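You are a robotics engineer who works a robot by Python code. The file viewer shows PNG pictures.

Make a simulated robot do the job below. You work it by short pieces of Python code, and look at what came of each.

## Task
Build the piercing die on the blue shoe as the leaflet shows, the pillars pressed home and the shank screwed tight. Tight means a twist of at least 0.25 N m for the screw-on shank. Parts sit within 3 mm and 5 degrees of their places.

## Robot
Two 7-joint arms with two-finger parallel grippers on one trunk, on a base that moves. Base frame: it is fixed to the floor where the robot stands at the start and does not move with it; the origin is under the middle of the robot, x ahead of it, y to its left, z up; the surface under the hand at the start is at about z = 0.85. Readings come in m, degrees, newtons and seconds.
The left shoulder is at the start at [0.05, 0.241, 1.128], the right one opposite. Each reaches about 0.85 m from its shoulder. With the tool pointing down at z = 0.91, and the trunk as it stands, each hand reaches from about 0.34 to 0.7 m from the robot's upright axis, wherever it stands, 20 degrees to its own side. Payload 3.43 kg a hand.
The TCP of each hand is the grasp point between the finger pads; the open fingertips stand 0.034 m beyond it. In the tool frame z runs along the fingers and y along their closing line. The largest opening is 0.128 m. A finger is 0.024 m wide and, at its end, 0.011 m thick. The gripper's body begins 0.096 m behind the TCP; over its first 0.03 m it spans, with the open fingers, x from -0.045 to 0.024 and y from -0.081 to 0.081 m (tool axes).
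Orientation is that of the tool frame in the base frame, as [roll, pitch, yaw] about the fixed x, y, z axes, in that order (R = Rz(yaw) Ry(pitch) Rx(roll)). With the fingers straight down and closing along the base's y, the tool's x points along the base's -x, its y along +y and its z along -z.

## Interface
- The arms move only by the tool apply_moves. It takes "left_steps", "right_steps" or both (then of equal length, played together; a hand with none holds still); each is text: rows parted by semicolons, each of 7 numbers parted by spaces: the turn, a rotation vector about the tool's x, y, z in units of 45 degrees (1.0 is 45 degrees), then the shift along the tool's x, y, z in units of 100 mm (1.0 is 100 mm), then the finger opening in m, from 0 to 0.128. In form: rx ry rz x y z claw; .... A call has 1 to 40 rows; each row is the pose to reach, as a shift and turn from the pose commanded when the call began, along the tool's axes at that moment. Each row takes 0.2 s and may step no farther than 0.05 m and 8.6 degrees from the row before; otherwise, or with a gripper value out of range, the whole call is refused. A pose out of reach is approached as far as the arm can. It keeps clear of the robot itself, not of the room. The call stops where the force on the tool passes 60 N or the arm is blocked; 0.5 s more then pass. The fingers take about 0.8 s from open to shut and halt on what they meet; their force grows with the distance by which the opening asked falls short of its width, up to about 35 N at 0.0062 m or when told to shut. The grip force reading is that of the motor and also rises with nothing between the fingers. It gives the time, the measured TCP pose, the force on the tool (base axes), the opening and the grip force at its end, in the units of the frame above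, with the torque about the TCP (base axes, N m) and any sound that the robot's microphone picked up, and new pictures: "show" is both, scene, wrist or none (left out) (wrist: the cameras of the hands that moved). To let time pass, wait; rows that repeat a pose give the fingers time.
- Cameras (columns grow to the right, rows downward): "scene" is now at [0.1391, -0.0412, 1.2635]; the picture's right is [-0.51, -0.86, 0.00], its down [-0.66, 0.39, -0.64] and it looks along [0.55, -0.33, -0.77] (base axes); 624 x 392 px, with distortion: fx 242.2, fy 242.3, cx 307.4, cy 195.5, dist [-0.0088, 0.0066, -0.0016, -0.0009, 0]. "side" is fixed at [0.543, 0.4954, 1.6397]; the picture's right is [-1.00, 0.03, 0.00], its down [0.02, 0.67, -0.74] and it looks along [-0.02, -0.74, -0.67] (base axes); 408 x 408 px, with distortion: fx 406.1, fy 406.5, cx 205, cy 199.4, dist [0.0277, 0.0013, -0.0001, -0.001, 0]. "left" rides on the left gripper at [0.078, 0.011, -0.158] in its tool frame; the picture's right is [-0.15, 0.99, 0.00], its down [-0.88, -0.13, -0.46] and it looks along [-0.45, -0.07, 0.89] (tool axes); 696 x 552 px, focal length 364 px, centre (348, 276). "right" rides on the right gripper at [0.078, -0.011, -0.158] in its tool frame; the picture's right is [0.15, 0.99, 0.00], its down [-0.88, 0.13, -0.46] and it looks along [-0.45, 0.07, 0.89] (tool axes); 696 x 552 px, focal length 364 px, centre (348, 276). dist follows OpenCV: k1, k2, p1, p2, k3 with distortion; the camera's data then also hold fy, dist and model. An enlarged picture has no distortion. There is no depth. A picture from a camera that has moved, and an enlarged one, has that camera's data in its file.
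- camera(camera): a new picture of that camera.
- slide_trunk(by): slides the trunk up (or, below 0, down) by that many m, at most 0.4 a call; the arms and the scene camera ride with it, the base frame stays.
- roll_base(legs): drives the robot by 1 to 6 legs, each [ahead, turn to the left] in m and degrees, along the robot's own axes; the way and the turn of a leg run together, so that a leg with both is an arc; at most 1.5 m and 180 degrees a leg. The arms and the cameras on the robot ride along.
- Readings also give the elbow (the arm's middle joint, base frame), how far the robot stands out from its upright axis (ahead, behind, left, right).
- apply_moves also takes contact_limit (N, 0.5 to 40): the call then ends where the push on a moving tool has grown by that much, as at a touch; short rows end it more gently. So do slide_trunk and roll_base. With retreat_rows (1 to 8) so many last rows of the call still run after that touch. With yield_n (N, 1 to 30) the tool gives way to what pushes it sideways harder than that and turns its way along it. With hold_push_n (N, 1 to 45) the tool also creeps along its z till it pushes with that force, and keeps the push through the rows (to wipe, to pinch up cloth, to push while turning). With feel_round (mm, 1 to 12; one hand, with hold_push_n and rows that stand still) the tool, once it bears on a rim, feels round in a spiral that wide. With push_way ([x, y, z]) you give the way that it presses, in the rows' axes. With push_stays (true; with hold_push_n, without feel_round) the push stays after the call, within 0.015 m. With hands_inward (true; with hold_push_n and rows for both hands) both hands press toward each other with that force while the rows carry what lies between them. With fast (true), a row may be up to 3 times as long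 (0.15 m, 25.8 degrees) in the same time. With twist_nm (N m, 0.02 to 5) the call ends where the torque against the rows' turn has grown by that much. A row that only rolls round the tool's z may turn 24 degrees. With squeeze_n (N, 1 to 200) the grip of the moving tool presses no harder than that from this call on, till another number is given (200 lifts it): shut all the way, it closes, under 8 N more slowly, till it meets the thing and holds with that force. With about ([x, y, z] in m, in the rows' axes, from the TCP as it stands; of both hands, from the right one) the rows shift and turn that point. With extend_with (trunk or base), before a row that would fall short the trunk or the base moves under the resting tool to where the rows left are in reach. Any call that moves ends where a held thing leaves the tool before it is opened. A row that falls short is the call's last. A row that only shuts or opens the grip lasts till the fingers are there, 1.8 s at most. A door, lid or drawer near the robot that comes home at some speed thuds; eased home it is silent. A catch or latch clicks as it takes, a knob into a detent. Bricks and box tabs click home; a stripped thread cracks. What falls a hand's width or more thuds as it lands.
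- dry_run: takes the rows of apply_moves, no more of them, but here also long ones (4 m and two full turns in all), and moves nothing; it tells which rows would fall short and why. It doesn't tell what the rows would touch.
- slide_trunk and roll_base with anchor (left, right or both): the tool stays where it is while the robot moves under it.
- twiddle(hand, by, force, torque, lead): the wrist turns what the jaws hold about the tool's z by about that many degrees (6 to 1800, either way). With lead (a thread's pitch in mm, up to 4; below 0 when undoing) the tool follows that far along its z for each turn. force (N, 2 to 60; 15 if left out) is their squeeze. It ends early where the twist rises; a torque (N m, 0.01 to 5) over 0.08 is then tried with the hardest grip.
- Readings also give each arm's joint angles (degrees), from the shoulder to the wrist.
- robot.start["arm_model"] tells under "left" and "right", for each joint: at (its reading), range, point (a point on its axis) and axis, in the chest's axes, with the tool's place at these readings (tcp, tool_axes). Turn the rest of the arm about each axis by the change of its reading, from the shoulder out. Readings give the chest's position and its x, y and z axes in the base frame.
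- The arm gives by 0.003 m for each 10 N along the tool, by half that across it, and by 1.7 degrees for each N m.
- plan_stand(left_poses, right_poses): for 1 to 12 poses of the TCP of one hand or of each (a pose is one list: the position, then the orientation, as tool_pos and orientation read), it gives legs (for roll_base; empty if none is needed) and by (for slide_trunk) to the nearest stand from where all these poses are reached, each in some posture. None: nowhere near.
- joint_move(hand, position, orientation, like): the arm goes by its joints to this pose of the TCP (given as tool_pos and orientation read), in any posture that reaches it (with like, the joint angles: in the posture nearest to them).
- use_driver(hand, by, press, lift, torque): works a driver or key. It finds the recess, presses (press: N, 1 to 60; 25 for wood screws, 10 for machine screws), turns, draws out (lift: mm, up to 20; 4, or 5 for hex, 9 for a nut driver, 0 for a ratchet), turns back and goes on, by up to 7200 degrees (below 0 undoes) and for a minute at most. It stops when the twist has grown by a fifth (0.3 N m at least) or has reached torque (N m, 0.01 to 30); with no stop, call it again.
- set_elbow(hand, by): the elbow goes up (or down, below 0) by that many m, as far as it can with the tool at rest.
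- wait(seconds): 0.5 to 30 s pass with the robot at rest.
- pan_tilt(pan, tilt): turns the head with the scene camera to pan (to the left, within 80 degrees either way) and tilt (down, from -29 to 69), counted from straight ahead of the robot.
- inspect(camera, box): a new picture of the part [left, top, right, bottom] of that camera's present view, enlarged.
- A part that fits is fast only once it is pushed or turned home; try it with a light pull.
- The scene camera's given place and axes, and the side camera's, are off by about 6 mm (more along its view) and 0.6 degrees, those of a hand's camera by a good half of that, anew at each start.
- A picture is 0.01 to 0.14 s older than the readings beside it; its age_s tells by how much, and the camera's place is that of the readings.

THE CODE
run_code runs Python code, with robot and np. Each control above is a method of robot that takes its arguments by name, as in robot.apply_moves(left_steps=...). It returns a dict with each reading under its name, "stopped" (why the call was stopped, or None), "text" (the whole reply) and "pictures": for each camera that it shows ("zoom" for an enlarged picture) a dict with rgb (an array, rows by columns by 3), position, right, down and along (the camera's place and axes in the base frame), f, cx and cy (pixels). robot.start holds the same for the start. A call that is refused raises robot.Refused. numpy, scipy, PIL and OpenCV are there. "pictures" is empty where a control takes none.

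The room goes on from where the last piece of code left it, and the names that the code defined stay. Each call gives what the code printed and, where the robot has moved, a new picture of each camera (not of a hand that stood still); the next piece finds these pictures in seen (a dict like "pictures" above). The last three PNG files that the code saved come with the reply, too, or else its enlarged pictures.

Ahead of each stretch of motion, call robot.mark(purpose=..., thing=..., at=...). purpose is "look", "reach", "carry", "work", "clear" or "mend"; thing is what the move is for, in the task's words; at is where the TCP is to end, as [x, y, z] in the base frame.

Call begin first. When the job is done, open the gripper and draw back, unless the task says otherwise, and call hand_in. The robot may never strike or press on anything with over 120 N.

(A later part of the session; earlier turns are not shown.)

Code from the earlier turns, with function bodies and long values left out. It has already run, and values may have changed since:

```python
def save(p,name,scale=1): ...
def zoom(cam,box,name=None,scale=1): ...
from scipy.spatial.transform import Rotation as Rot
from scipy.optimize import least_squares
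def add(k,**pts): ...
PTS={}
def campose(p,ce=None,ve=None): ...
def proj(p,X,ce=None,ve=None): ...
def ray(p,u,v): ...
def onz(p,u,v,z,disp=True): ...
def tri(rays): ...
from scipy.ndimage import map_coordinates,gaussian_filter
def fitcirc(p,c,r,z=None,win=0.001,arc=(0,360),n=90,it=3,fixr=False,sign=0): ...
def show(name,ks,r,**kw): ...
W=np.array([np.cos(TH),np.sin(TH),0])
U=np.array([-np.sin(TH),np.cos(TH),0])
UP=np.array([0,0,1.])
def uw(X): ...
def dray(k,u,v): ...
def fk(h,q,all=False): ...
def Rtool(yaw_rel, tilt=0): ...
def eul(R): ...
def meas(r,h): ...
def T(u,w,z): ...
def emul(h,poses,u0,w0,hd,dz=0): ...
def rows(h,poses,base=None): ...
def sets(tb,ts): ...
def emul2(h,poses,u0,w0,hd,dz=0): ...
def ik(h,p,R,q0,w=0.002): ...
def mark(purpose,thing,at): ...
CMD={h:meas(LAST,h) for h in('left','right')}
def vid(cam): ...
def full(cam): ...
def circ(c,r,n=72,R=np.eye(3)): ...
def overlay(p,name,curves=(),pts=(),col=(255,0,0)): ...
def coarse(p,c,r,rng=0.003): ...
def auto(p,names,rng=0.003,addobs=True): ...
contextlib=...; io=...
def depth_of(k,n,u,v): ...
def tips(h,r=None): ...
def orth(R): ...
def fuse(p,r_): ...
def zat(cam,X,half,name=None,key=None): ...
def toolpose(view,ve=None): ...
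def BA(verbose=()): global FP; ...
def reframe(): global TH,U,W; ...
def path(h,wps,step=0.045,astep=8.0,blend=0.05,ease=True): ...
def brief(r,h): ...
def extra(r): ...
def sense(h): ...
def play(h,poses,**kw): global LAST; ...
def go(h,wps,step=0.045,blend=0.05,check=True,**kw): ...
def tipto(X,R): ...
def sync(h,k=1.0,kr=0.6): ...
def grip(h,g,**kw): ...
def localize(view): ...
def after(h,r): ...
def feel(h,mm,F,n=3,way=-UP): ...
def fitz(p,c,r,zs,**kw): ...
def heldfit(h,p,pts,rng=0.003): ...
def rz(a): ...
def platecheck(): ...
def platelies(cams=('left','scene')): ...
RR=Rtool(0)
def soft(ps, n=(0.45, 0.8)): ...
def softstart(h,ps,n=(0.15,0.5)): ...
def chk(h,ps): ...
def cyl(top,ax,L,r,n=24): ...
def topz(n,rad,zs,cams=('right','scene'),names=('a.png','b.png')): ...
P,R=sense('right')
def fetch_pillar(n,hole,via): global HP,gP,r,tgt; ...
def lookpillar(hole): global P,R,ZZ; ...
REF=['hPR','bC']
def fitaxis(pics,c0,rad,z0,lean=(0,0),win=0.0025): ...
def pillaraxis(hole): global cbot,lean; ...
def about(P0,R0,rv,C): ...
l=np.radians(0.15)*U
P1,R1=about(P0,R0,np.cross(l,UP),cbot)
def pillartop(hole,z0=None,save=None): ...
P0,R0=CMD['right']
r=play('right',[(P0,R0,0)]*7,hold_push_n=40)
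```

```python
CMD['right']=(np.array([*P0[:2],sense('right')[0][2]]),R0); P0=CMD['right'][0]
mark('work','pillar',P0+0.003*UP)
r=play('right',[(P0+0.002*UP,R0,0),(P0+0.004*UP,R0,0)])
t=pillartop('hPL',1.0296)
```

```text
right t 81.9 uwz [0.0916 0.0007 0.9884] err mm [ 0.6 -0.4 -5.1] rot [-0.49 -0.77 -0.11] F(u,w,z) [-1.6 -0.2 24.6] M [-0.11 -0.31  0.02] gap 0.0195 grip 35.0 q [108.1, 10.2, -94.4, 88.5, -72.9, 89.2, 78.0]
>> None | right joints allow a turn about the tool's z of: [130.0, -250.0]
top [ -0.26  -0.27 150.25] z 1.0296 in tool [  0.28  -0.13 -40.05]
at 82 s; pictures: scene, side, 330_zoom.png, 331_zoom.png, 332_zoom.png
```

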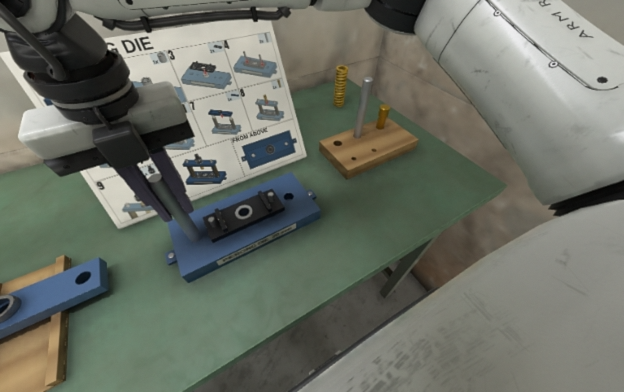

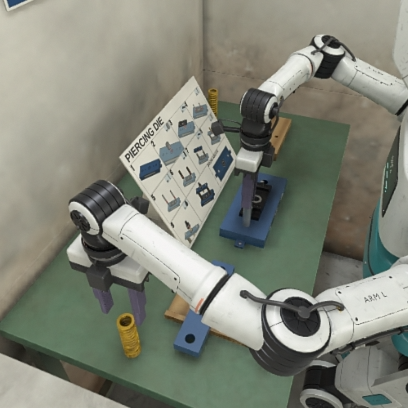

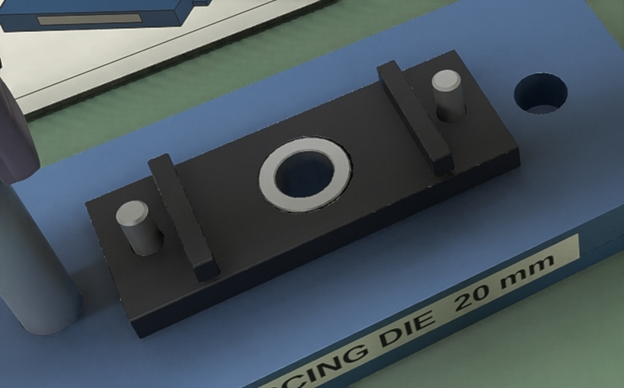

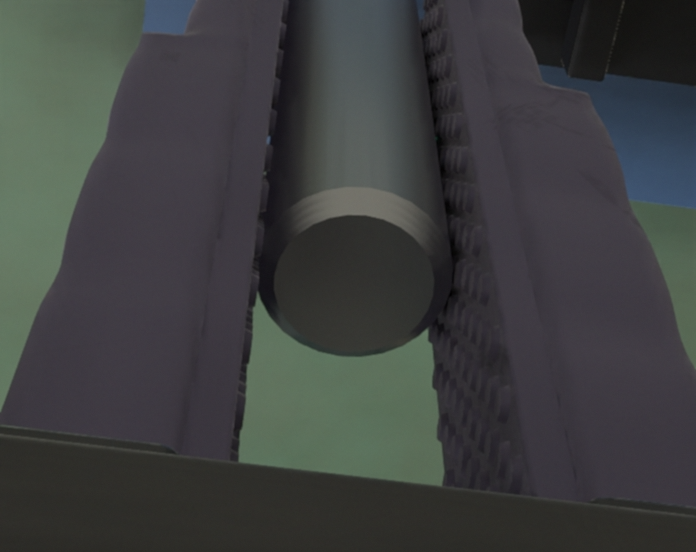

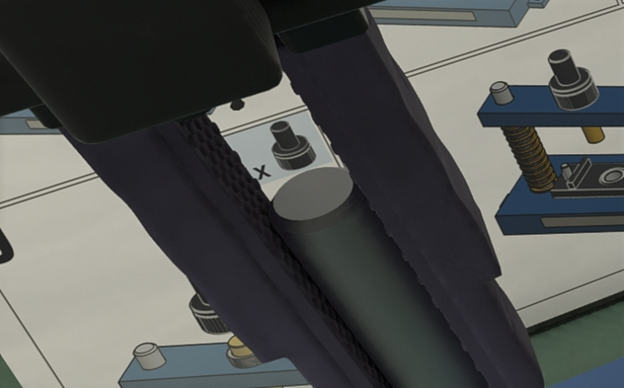

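```python
P0=CMD['right'][0]
r=play('right',[(P0+z*UP,R0,0) for z in(0.004,0.008,0.0105,0.012)])
t=pillartop('hPL',1.0296,save=True)
```

```text
right t 82.8 uwz [0.0916 0.0008 0.9884] err mm [  0.7  -0.4 -17.1] rot [-0.45 -0.68 -0.11] F(u,w,z) [ 0.2 -1.3  2.6] M [-0.33 -0.1  -0.06] gap 0.0195 grip 35.1 q [108.2, 10.3, -94.4, 88.7, -72.8, 89.2, 78.0]
>> None | right joints allow a turn about the tool's z of: [130.0, -250.0]
top [ -0.22  -0.13 150.19] z 1.0296 in tool [  0.24  -0.14 -40.  ]
at 83 s; pictures: scene, side, a.png, b.png
```

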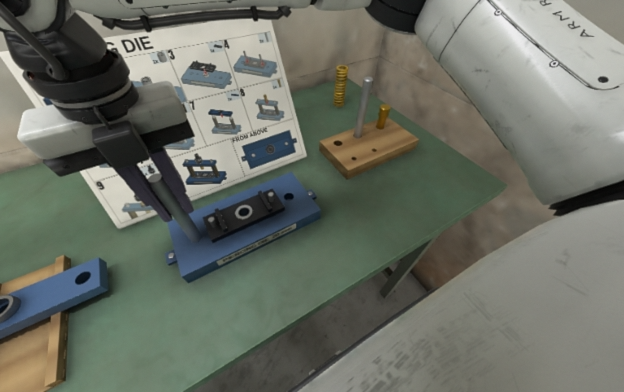

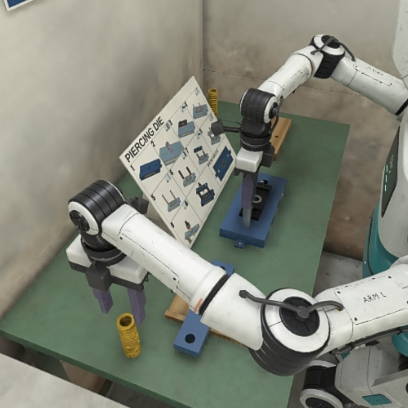

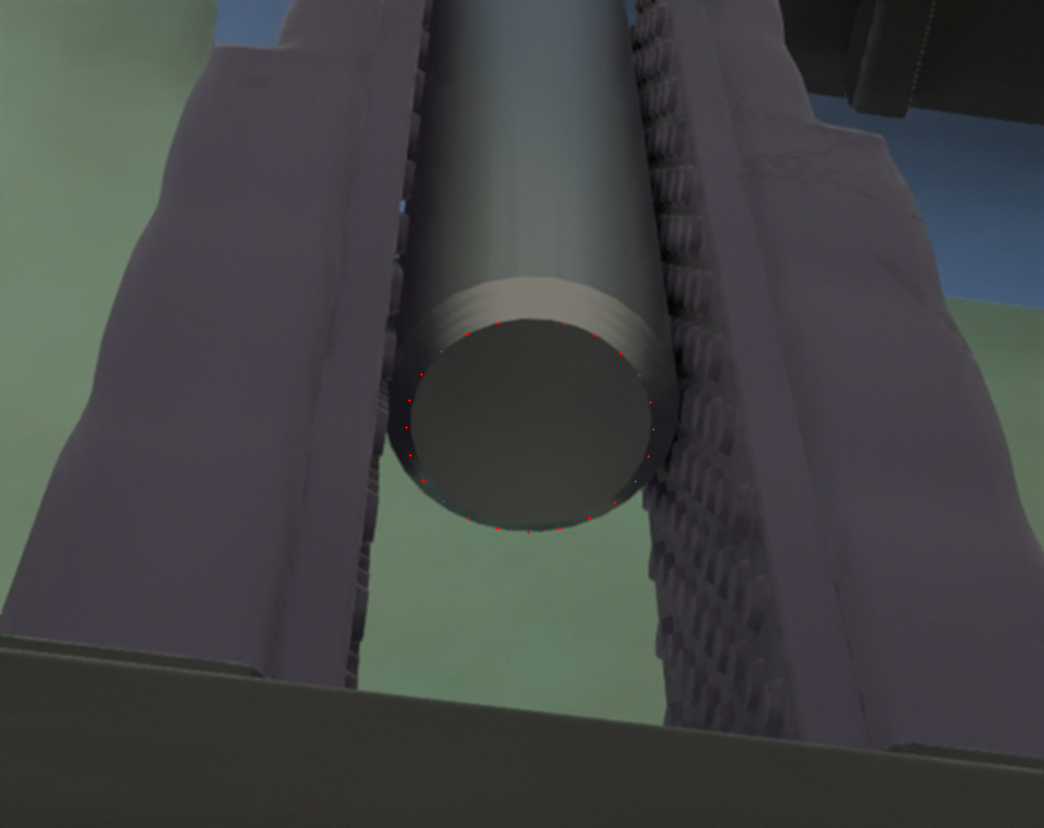

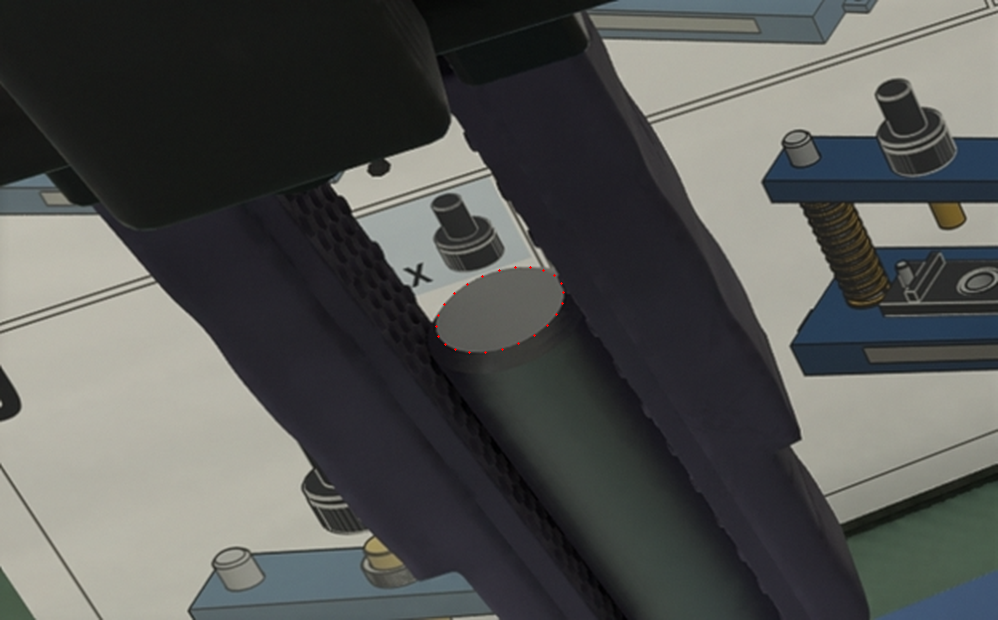

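```python
P0=CMD['right'][0]
r=play('right',[(P0+z*UP,R0,0) for z in(0.004,0.007)])
t=pillartop('hPL',1.0296,save=True)
```

```text
right t 83.4 uwz [0.0916 0.0008 0.9884] err mm [  0.7  -0.4 -24.1] rot [-0.54 -0.64 -0.01] F(u,w,z) [ -0.7  -0.3 -13.5] M [-0.58  0.01 -0.05] gap 0.0195 grip 35.4 q [108.3, 10.3, -94.4, 88.9, -72.8, 89.2, 78.2]
>> None | right joints allow a turn about the tool's z of: [130.0, -250.0]
top [ -0.19  -0.14 150.19] z 1.0296 in tool [  0.27  -0.1  -40.03]
at 83 s; pictures: scene, side, a.png, b.png
```

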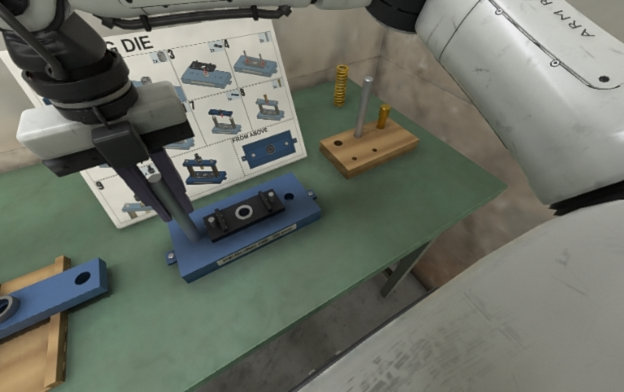

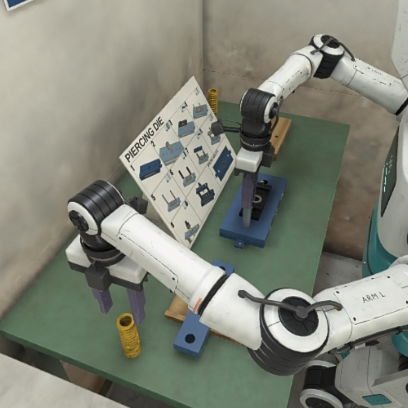

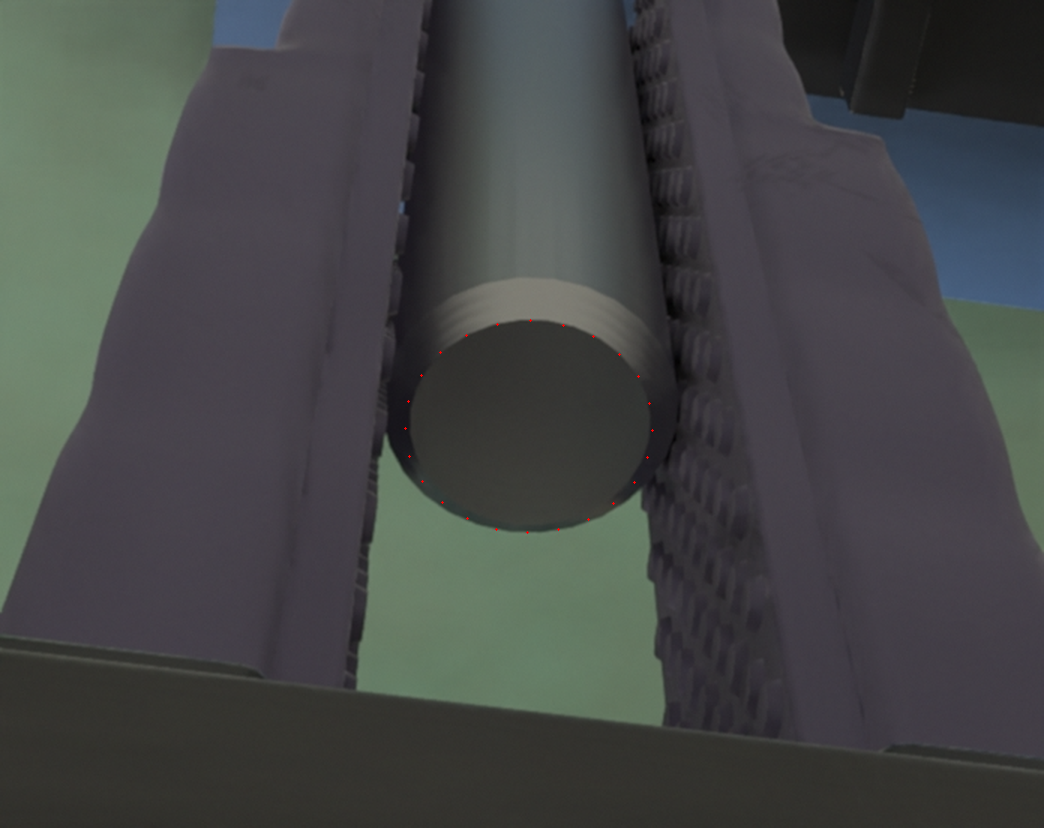

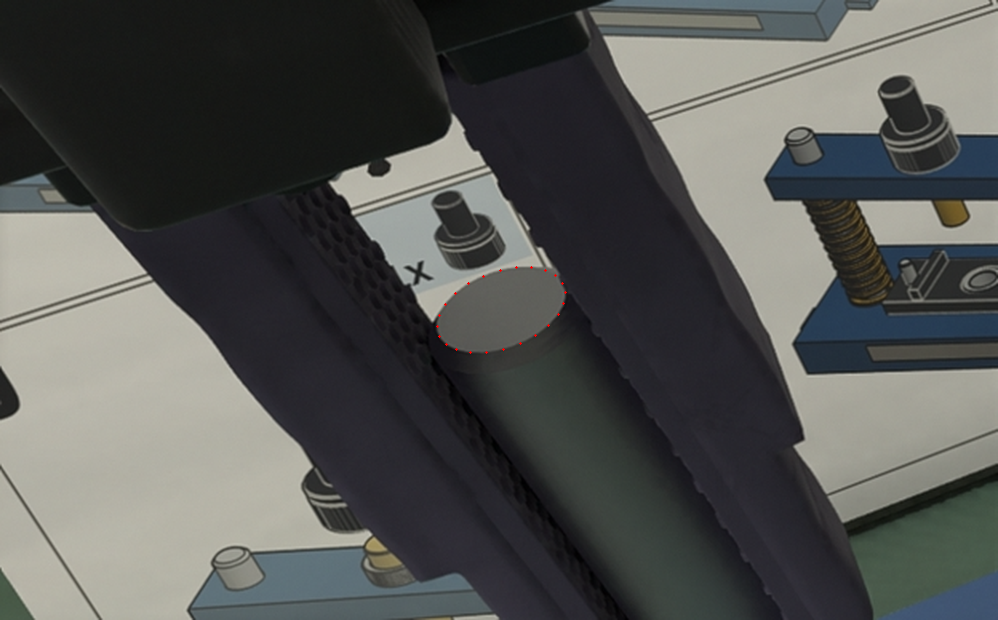

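```python
PTS['PL']=t.copy()
P0=CMD['right'][0]; mark('clear','pillar',sense('right')[0])
r=play('right',[(P0-0.005*UP,R0,0.04),(P0-0.005*UP,R0,0.04)])
P,R=sense('right'); print((uw(P)-uw(CMD['right'][0]))*1e3)
CMD['right']=(np.array([*CMD['right'][0][:2],P[2]]),R0)
assert r['right_finger_gap']>0.03
c=CMD['right'][0]
fetch_pillar('p2','hPR',[(c-0.06*W,RR,0.038)])
REF=['bC']; lookpillar('hPR'); pillaraxis('hPR')
```

```text
right t 84.4 uwz [0.0916 0.0008 0.9883] err mm [  0.7  -0.4 -19.2] rot [-0.22 -0.13 -0.01] F(u,w,z) [ 0.1 -0.8  0.1] M [-0.03  0.    0.01] gap 0.0394 grip 0.0 q [108.0, 10.0, -94.4, 88.1, -72.5, 89.5, 77.7]
>> None | right joints allow a turn about the tool's z of: [130.0, -250.0]
[  0.3845   0.1886 -19.0085]
right t 89.0 uwz [-0.3354  0.0892  0.9882] err mm [-1.1  0.4  1.2] rot [-0.04 -0.09 -0.01] F(u,w,z) [ 0.3 -0.5  0.3] M [ 0.01 -0.    0.  ] gap 0.0196 grip 34.9 q [107.1, 56.9, -98.4, 75.6, -82.6, 98.0, 18.8]
>> None | right joints allow a turn about the tool's z of: [150.0, -190.0]
[-0.7403 -2.0534  1.5184]
[-0.0004  0.0002 -0.0335] (np.float64(0.008065020582750462), np.float64(0.024547505819896148))
right t 92.7 uwz [-0.0912  0.0007  1.0222] err mm [1.  0.5 0.9] rot [-0.09  0.04 -0.01] F(u,w,z) [ 0.2 -0.6 -4.3] M [ 0.01 -0.05  0.01] gap 0.0196 grip 35.0 q [112.2, 40.8, -93.8, 104.2, -71.2, 96.4, 64.2]
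>> None | right joints allow a turn about the tool's z of: [110.0, -240.0]
right92.7 bC d(u,w) mm [-0.1   0.39] D 20.62 e 0.03 
[0.2194 0.0411 1.1514]
scene92.7 bC d(u,w) mm [0.32 0.26] D 20.23 e 0.05 
bottom err [0.15 0.55 9.71] lean deg u,w [0.1145 0.1764] D 20.038566579662124 0.06031117177641103
top scene [ -0.17   2.29 176.63] (np.float64(0.008049287773331163), np.float64(0.0498592804288869)) hand [  0.09  -0.29 176.63] (np.float64(0.008077392916723332), np.float64(0.0223230562238063))
lean by top [-0.0633  0.1538]
at 93 s; pictures: scene, right, side, a.png, b.png, c.png
```

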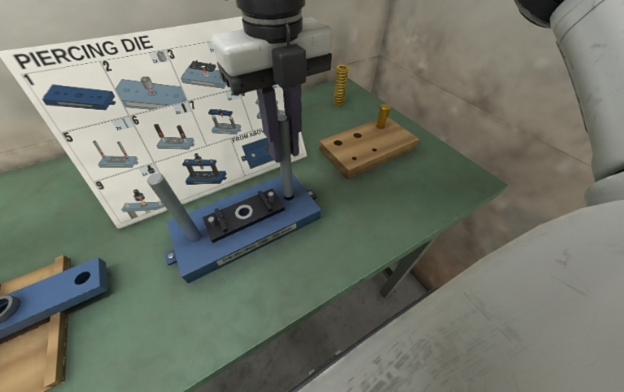

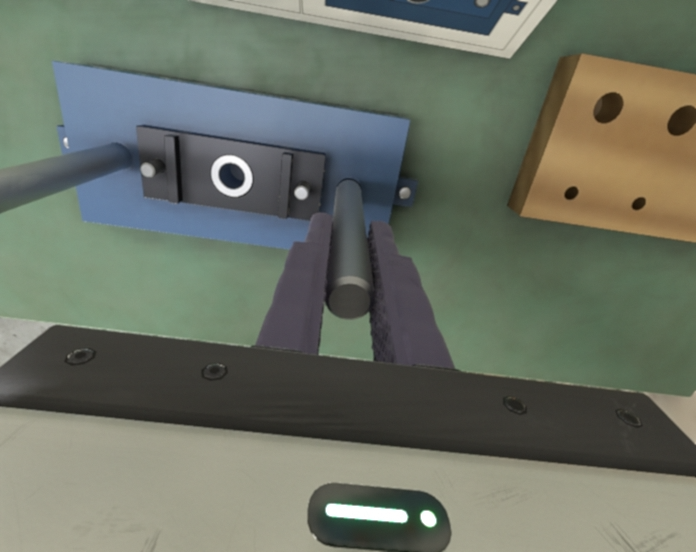

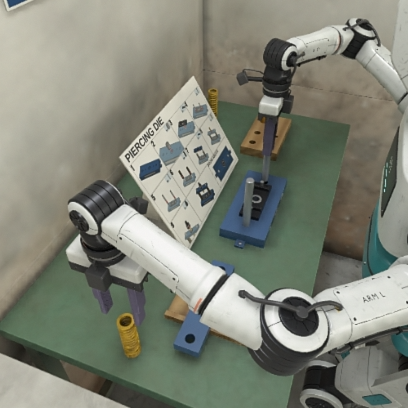

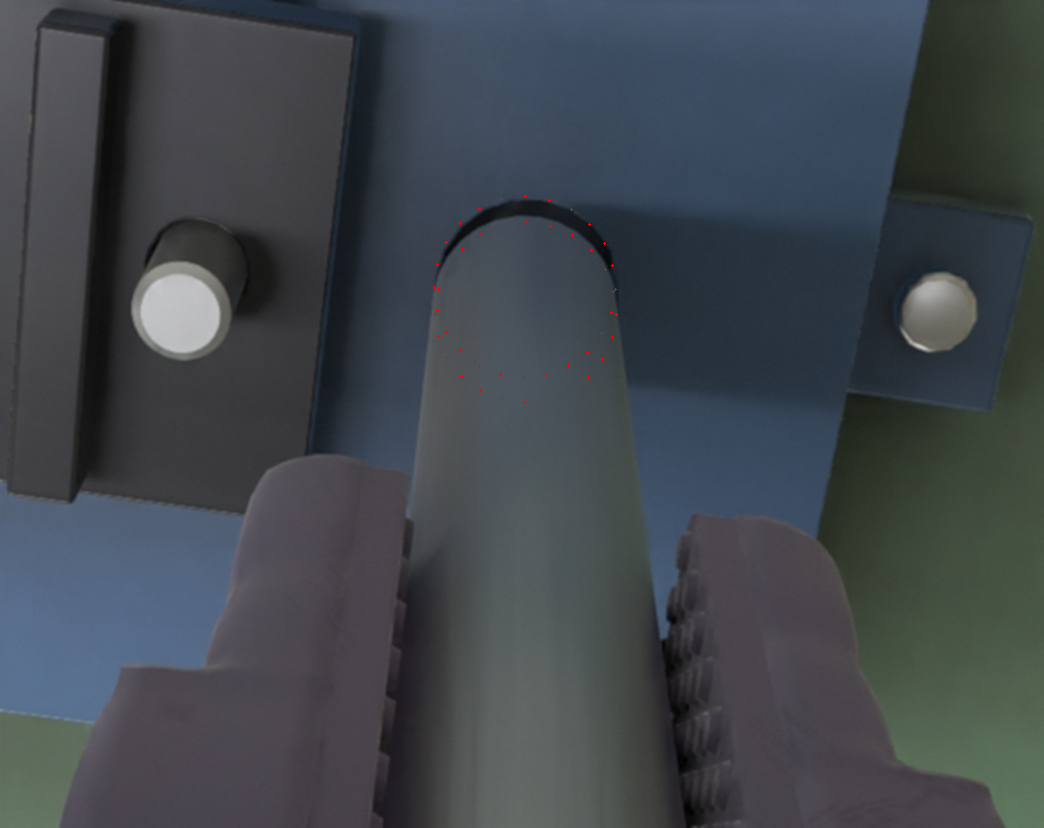

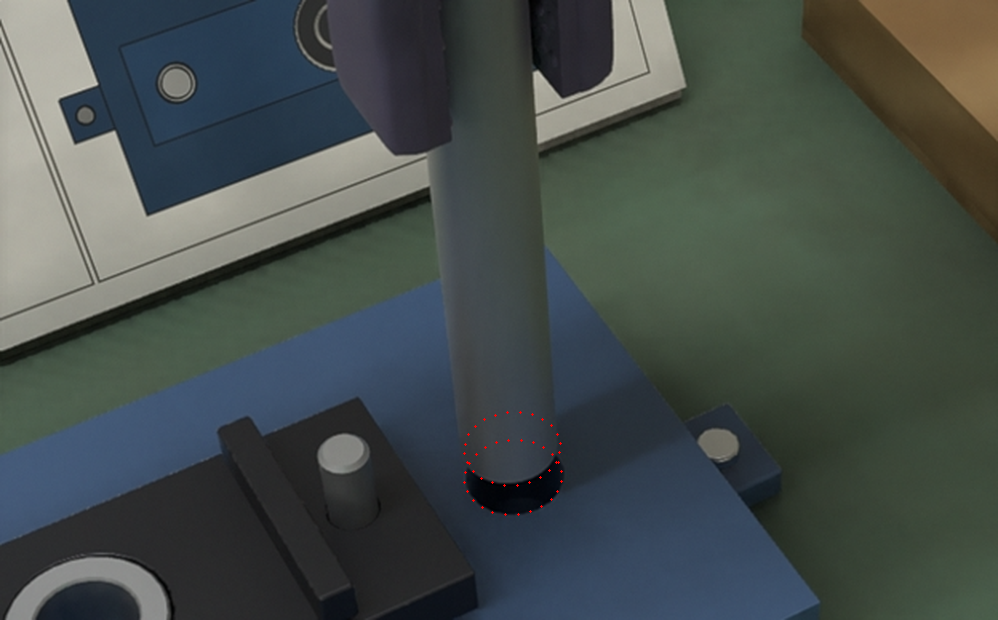

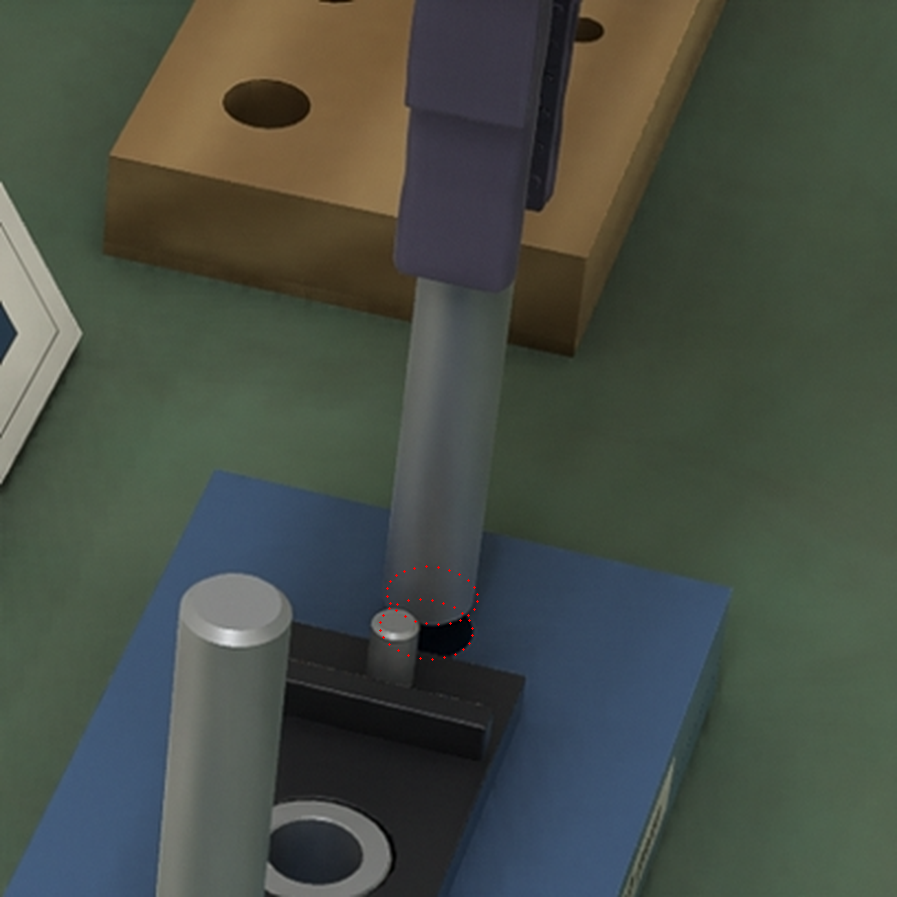

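```python
PTS['bC']=PTS['bC']+0.00025*U+0.00028*W
P0,R0=CMD['right']; P1=P0-0.0005*W-0.0002*U
mark('carry','pillar',P1-0.026*UP)
r=play('right',[(P1-z*UP,R0,0) for z in(0.003,0.006,0.009,0.012,0.016,0.021,0.026)],contact_limit=12); after('right',r)
if not r['stopped']:
    P0,R0=CMD['right']; mark('work','pillar',P0-0.003*UP)
    r=play('right',[(P0,R0,0)]*7,hold_push_n=40)
t=pillartop('hPR',1.0296,save=True)
```

```text
right t 94.4 uwz [-0.092  -0.      0.9957] err mm [0.5 0.1 0.4] rot [-0.18  0.08 -0.01] F(u,w,z) [-0.9  0.6 -4. ] M [-0.01 -0.08 -0.01] gap 0.0196 grip 35.1 q [109.7, 41.4, -95.1, 106.1, -73.7, 93.8, 64.9]
>> None | right joints allow a turn about the tool's z of: [110.0, -240.0]
right t 96.0 uwz [-0.0916  0.0003  0.9922] err mm [ 0.9  0.3 -3.1] rot [-0.39 -0.92 -0.11] F(u,w,z) [-6.  -1.3 33.4] M [ 0.05 -0.24 -0.02] gap 0.0195 grip 35.2 q [109.0, 42.0, -95.1, 106.9, -75.1, 92.9, 65.2]
>> None | left_mean force: [0.13, 0.02, 0.0] | right_mean force: [-3.15, -3.81, 22.85] | right joints allow a turn about the tool's z of: [110.0, -240.0] | heard: snap
top [  0.26  -0.42 150.65] z 1.0299 in tool [  0.51  -0.01 -37.31]
at 96 s; pictures: scene, right, side, a.png, b.png
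```

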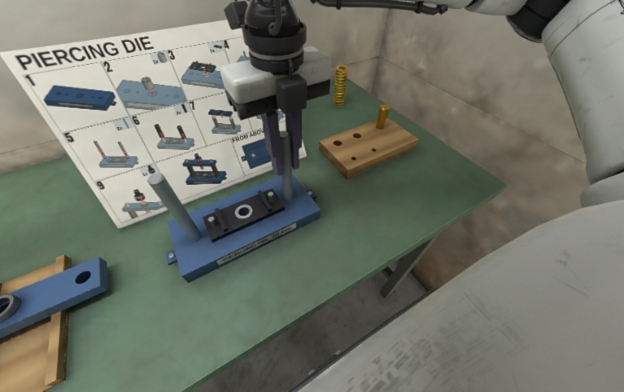

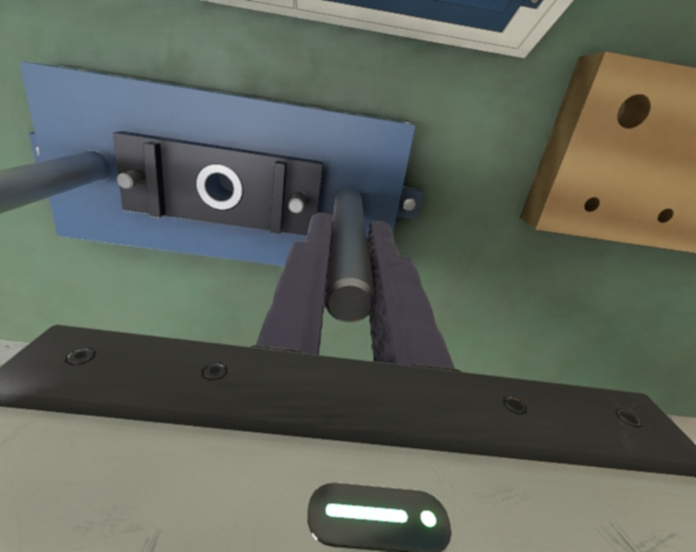

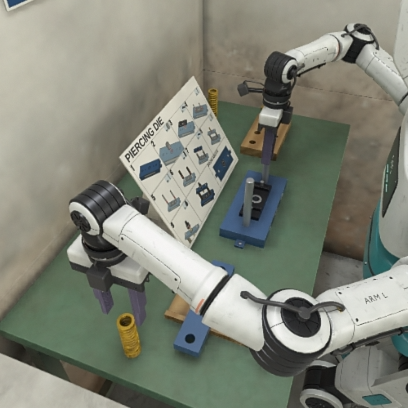

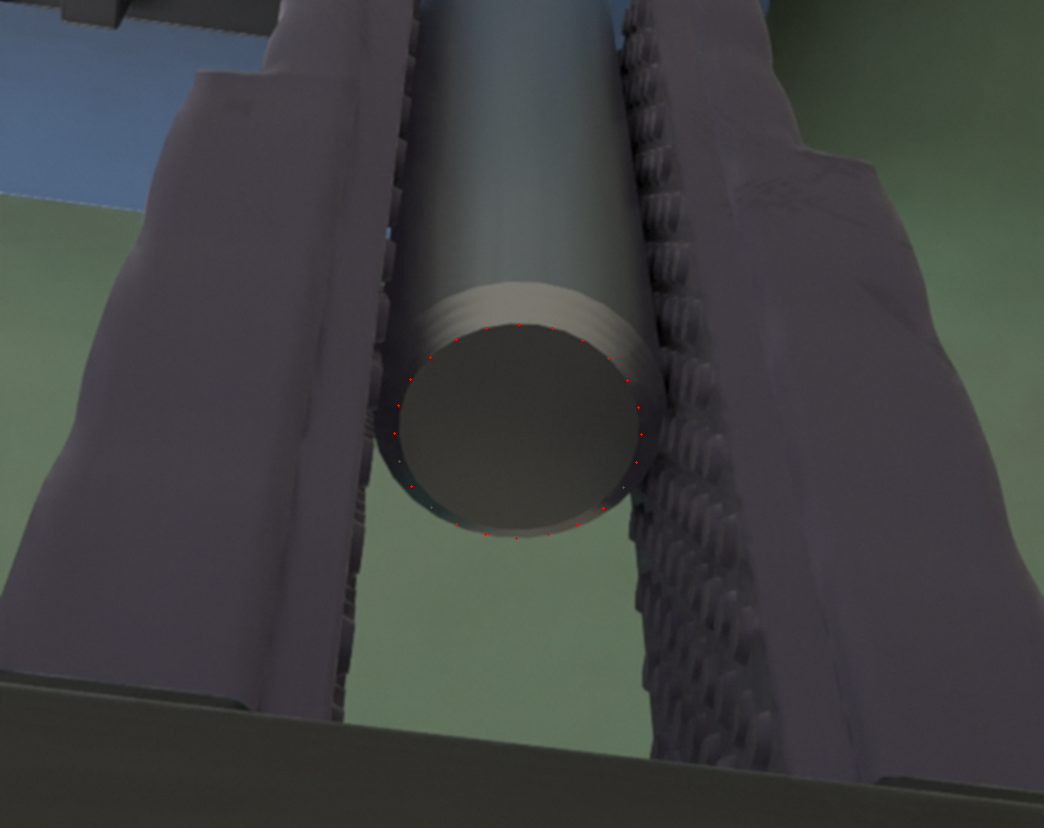

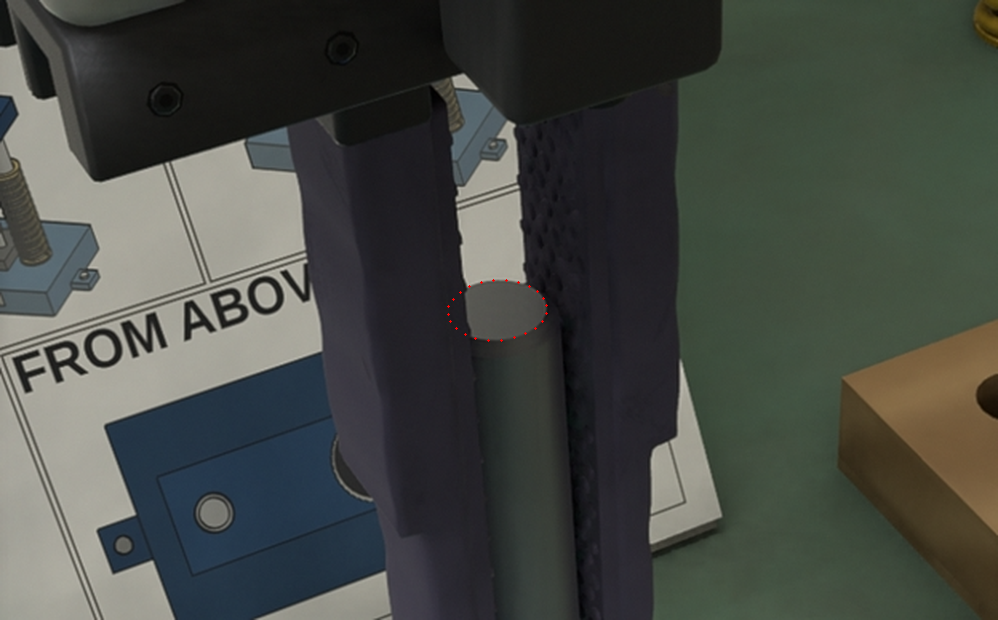

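```python
P0=CMD['right'][0]; mark('work','pillar',sense('right')[0])
r=play('right',[(P0+z*UP,R0,0) for z in(0.005,0.010,0.015,0.018,0.020)])
t=pillartop('hPR',1.0296); PTS['PR']=t.copy()
a=zat('scene',PTS['spr2']-0.04*UP,.12); auto(a,['spr2']); overlay(a,'a.png',cyl(PTS['spr2'],UP,PTS['spr2'][2]-.85,.017))
a=zat('side',PTS['spr2']-0.04*UP,.12); auto(a,['spr2']); overlay(a,'b.png',cyl(PTS['spr2'],UP,PTS['spr2'][2]-.85,.017))
a=zat('left',PTS['spr1']-0.02*UP,.05); auto(a,['spr1']); overlay(a,'c.png',cyl(PTS['spr1'],UP,PTS['spr1'][2]-.85,.017))
```

```text
right t 97.2 uwz [-0.0918  0.0004  0.9922] err mm [  1.    0.1 -23.1] rot [-0.35 -0.83 -0.11] F(u,w,z) [ -0.5  -2.6 -10.4] M [-0.6   0.1  -0.09] gap 0.0195 grip 35.1 q [109.2, 42.1, -94.9, 107.3, -74.9, 93.1, 65.4]
>> None | right joints allow a turn about the tool's z of: [110.0, -240.0]
top [  0.16  -0.04 150.51] z 1.0298 in tool [  0.74   0.01 -37.14]
scene97.2 spr2 d(u,w) mm [-0.26  1.1 ] D 22.36 e 0.14 
side0 spr2 d(u,w) mm [ 0.37 -0.02] D 22.24 e 0.13 
left97.2 spr1 d(u,w) mm [-1.15  0.02] D 22.38 e 0.02
at 97 s; pictures: scene, side, a.png, b.png, c.png
```

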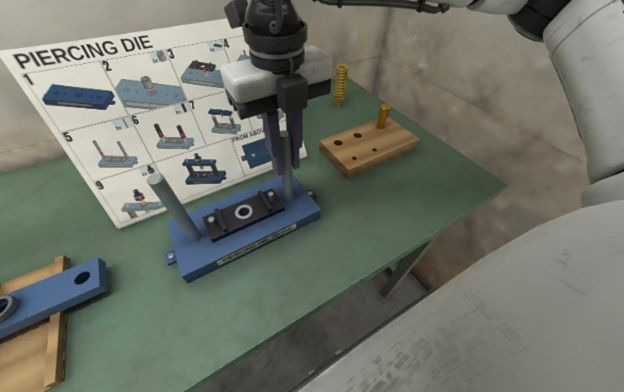

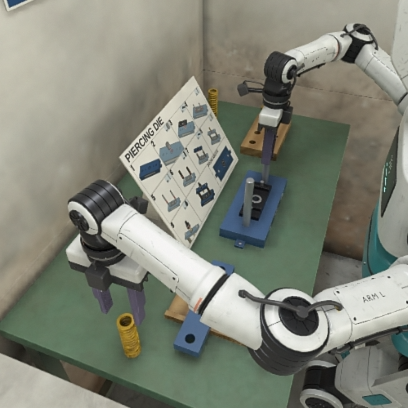

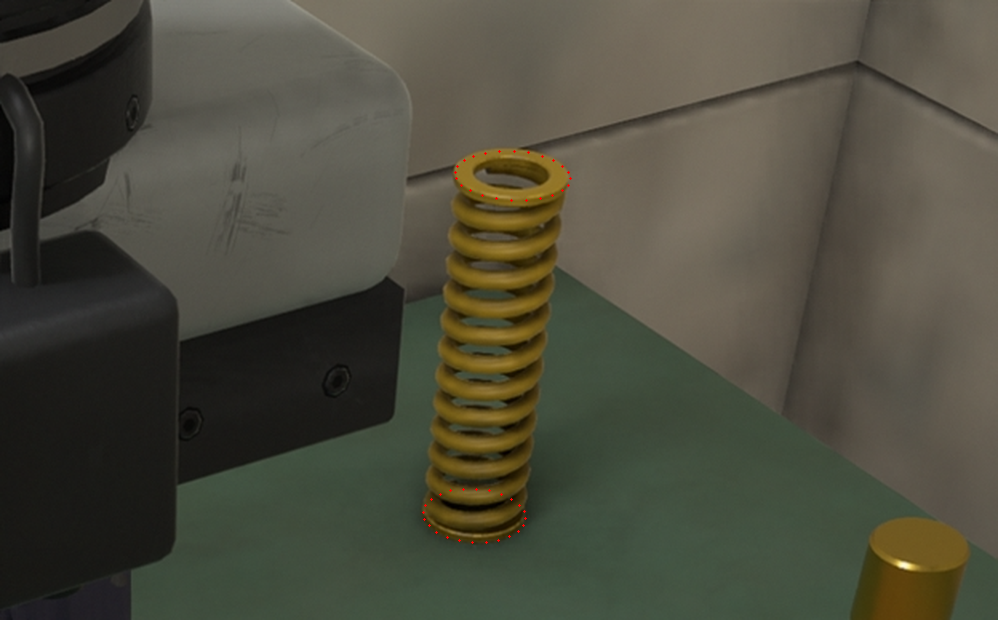

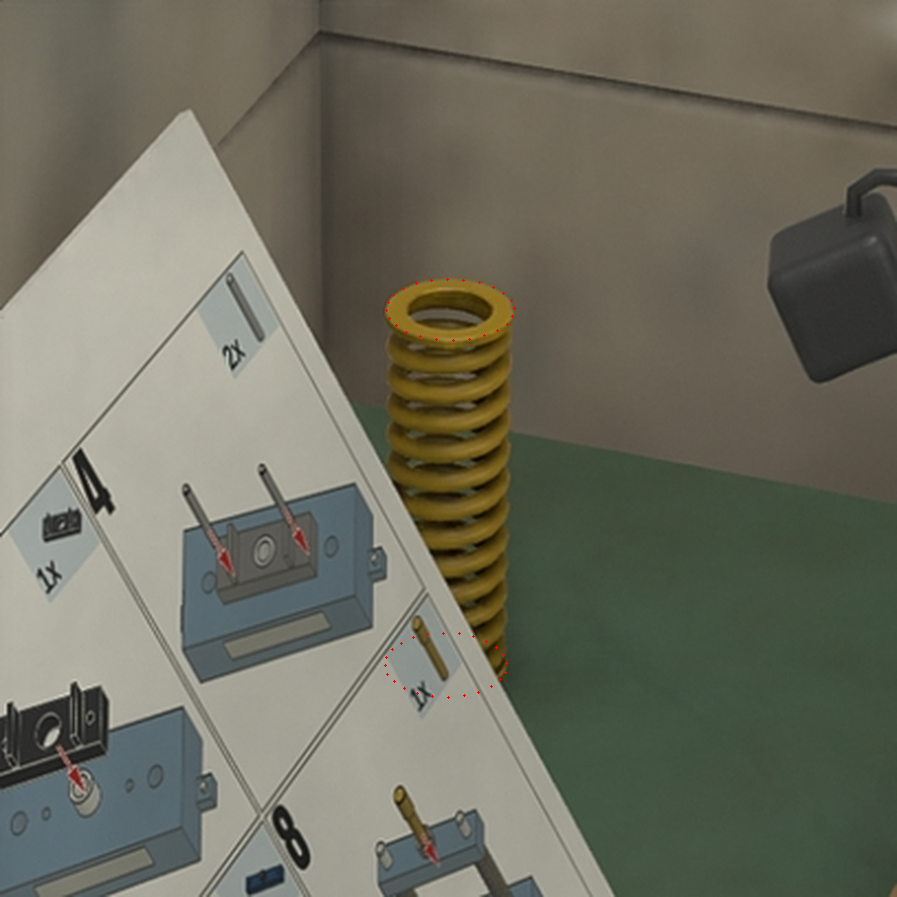

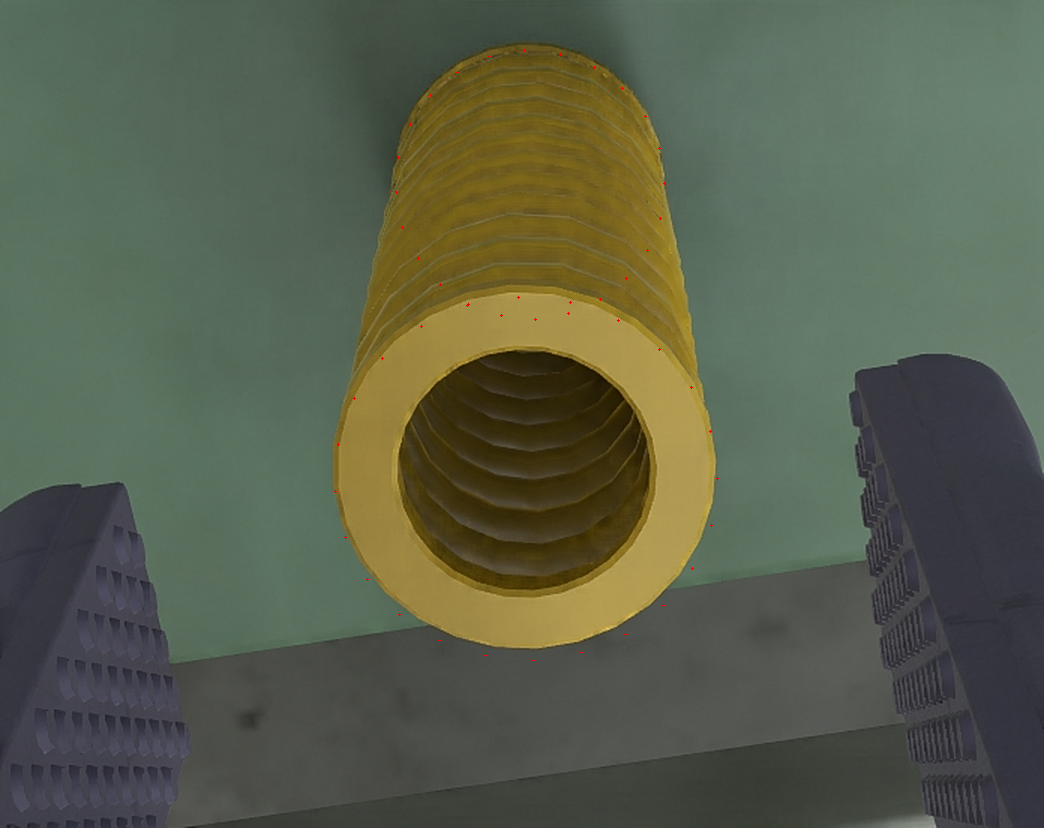

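```python
P0=CMD['right'][0]; mark('clear','pillar',sense('right')[0])
r=play('right',[(P0-0.004*UP,R0,0.056)])
P,R=sense('right'); CMD['right']=(np.array([*CMD['right'][0][:2],P[2]+0.0005]),R0)
assert r['right_finger_gap']>0.03, 'not yet open'
RS=Rtool(-22,32); RS2=Rtool(10,32)
s2=np.array([*PTS['spr2'][:2],PTS['spr1'][2]]); gS2=s2-0.030*UP-0.010*RS[:,2]
c=CMD['right'][0]
ps=soft(path('right',[(c-0.06*W,RR,0.056),(T(-.27,-.03,1.01),Rtool(-8,10),0.056),(gS2-0.10*RS[:,2],RS,0.056),(gS2-0.045*RS[:,2],RS,0.056)],step=0.042,blend=0.035),(0.55,0.85))
hov=np.array([*PTS['hPR'][:2],1.038+0.079])-0.010*RS2[:,2]
print(robot.dry_run(right_steps=rows('right',ps+[(gS2,RS,0),(gS2+0.11*UP-0.02*W,RS,0),(T(-.3,.06,1.13),RS,0),(hov,RS2,0),(hov-0.158*UP,RS2,0)]))['text'])
mark('reach','spring',gS2)
r=play('right',chk('right',ps))
a=zat('right',s2-0.02*UP,.05); f=fitcirc(a,coarse(a,s2,.0112,.004),.0112,win=.0005); print((uw(f[0])-uw(s2))*1e3,f[1:]); overlay(a,'a.png',cyl(f[0],UP,.109,.017))
P,R=sense('right'); print((uw(P)-uw(CMD['right'][0]))*1e3)
```

```text
right t 98.1 uwz [-0.0929  0.0008  0.9919] err mm [  0.9  -1.1 -19.4] rot [-0.12 -0.28 -0.11] F(u,w,z) [-0.7 -0.4 -0.5] M [-0.02  0.02  0.01] gap 0.0556 grip 0.1 q [108.8, 41.8, -95.0, 106.6, -74.8, 93.3, 65.0]
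>> None | right joints allow a turn about the tool's z of: [110.0, -240.0]
every row is in reach
right t 101.7 uwz [-0.4046  0.2545  0.9732] err mm [ 0.6 -0.5 -2.4] rot [-0.06  0.06  0.14] F(u,w,z) [-0.4  0.6 -1. ] M [-0.01  0.01 -0.02] gap 0.0556 grip 0.1 q [98.5, 49.3, -96.4, 58.3, -102.8, 65.9, 34.2]
>> None | right joints allow a turn about the tool's z of: [140.0, -200.0]
[ 0.3965 -0.2264  0.    ] (np.float64(0.011162770346458004), np.float64(0.023869809188230458))
[ 0.55   -0.6167 -1.7658]
at 102 s; pictures: scene, right, side, a.png
```

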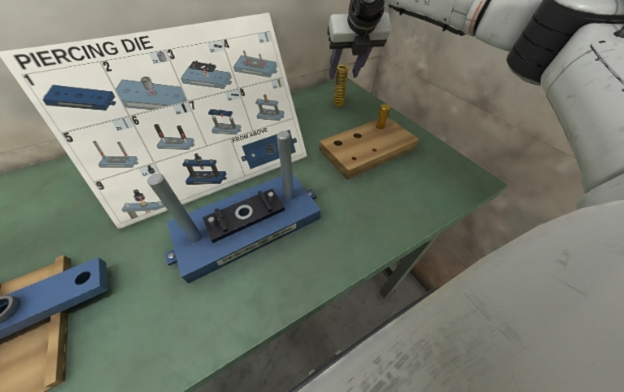

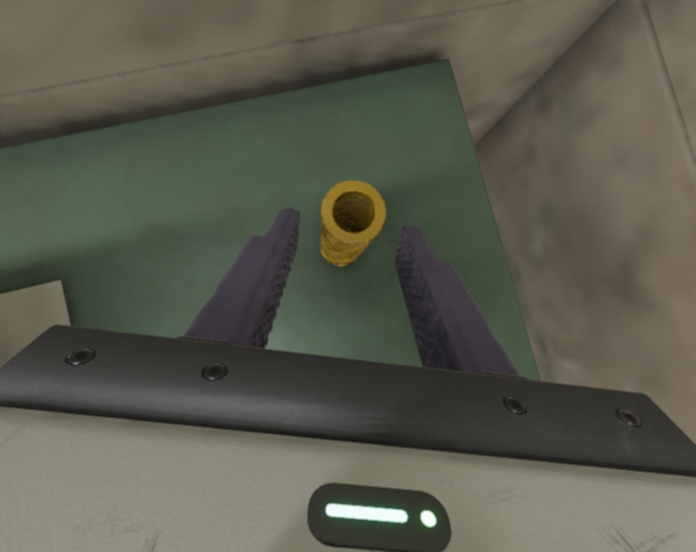

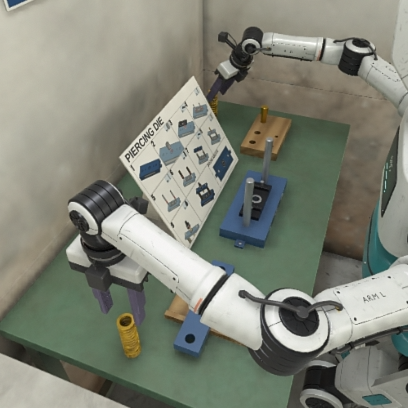

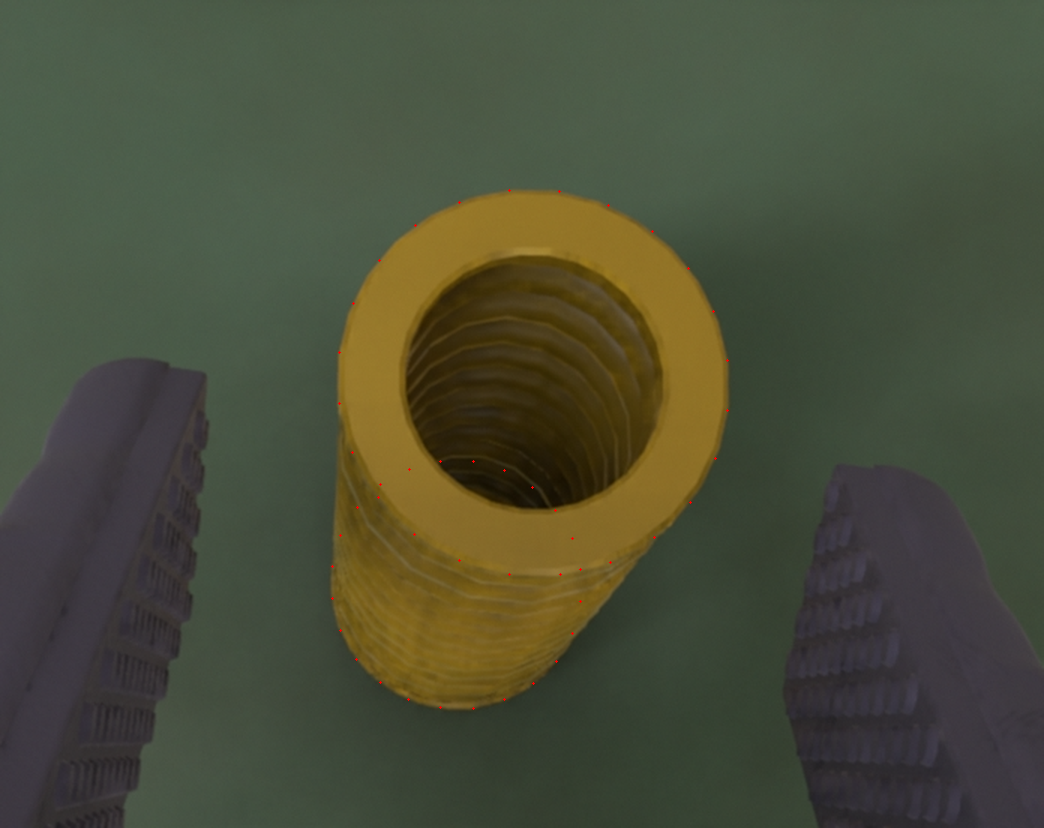

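```python
CMD['right']=(CMD['right'][0]-0.0013*UP,CMD['right'][1])
mark('reach','spring',gS2)
ps=soft(path('right',[(gS2,RS,0.046)],step=0.025),(0.6,))
r=play('right',chk('right',ps+[(gS2,RS,0)]))
a=zat('right',s2-0.02*UP,.05); f=fitcirc(a,coarse(a,s2,.0112,.004),.0112,win=.0005); P,R=sense('right'); HS=R.T@(f[0]-P); HAX=R.T@UP; print(HS,HAX,f[1:]); overlay(a,'a.png',cyl(f[0],UP,.109,.017))
assert 0.03<r['right_finger_gap']<0.035
hov=PTS['PR']+(0.008+0.109)*UP-RS2@HS
mark('carry','spring',hov)
ps=path('right',[(gS2+0.08*UP-0.015*W,RS,0),(T(-.33,.04,1.12),Rtool(-12,32),0),(hov+0.02*UP,RS2,0),(hov,RS2,0)],step=0.038,blend=0.08)
r=play('right',chk('right',softstart('right',soft(ps,(0.55,0.85)),(0.3,)))); after('right',r)
def lookspring(h,pil):
    global P,R,ZZ
    a=zat(h,PTS['hC'],.08); cs=auto(a,REF); localize(a['view']); P,R=sense(h); print((uw(P)-uw(CMD[h][0]))*1e3)
    b=zat('scene',PTS['hC'],.11); auto(b,REF); localize(b['view']); ZZ={}
    top=P+R@HS; ax=R@HAX; print('bottom by model',(uw(top-.109*ax)-uw(PTS[pil]))*1e3,np.degrees([ax@U,ax@W]))
    for cam,n in((h,'a.png'),('scene','b.png'),('side','c.png')):
        zz=zat(cam,PTS[pil]+0.03*UP,.05 if cam==h else (.1 if cam=='scene' else .07)); overlay(zz,n,cyl(top,ax,.109,.017)+[circ(PTS[pil],.0081,24)]); ZZ[cam]=zz
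lookspring('right','PR')
```

```text
right t 103.7 uwz [-0.4128  0.2748  0.9377] err mm [-0.8  0.8  0.2] rot [-0.12  0.12 -0.12] F(u,w,z) [ 0.5  0.1 -0.5] M [0.   0.05 0.02] gap 0.033 grip 35.0 q [93.7, 44.4, -95.7, 48.1, -101.3, 61.0, 30.0]
>> None | right joints allow a turn about the tool's z of: [140.0, -200.0]
[ 0.0165  0.0001 -0.0139] [ 0.53    0.0022 -0.848 ] (np.float64(0.011195518712619399), np.float64(0.024837680484193943))
right t 108.0 uwz [-0.0928 -0.0077  1.1245] err mm [-1.   0.5 -1.8] rot [-0.07 -0.29 -0.11] F(u,w,z) [ 0.   0.3 -1.4] M [ 0.01  0.01 -0.01] gap 0.033 grip 35.3 q [124.3, 51.9, -85.1, 124.6, -83.4, 89.8, 64.8]
>> None | right joints allow a turn about the tool's z of: [110.0, -230.0]
right108.0 bC d(u,w) mm [-0.49  0.8 ] D 21.06 e 0.02 
[ 0.4007 -1.6081 -1.1653]
scene108.0 bC d(u,w) mm [ 0.03 -0.02] D 20.23 e 0.05 
bottom by model [ 0.8177 -1.3727  6.8589] [-0.2424 -0.1581]
at 108 s; pictures: scene, right, side, a.png, b.png, c.png
```

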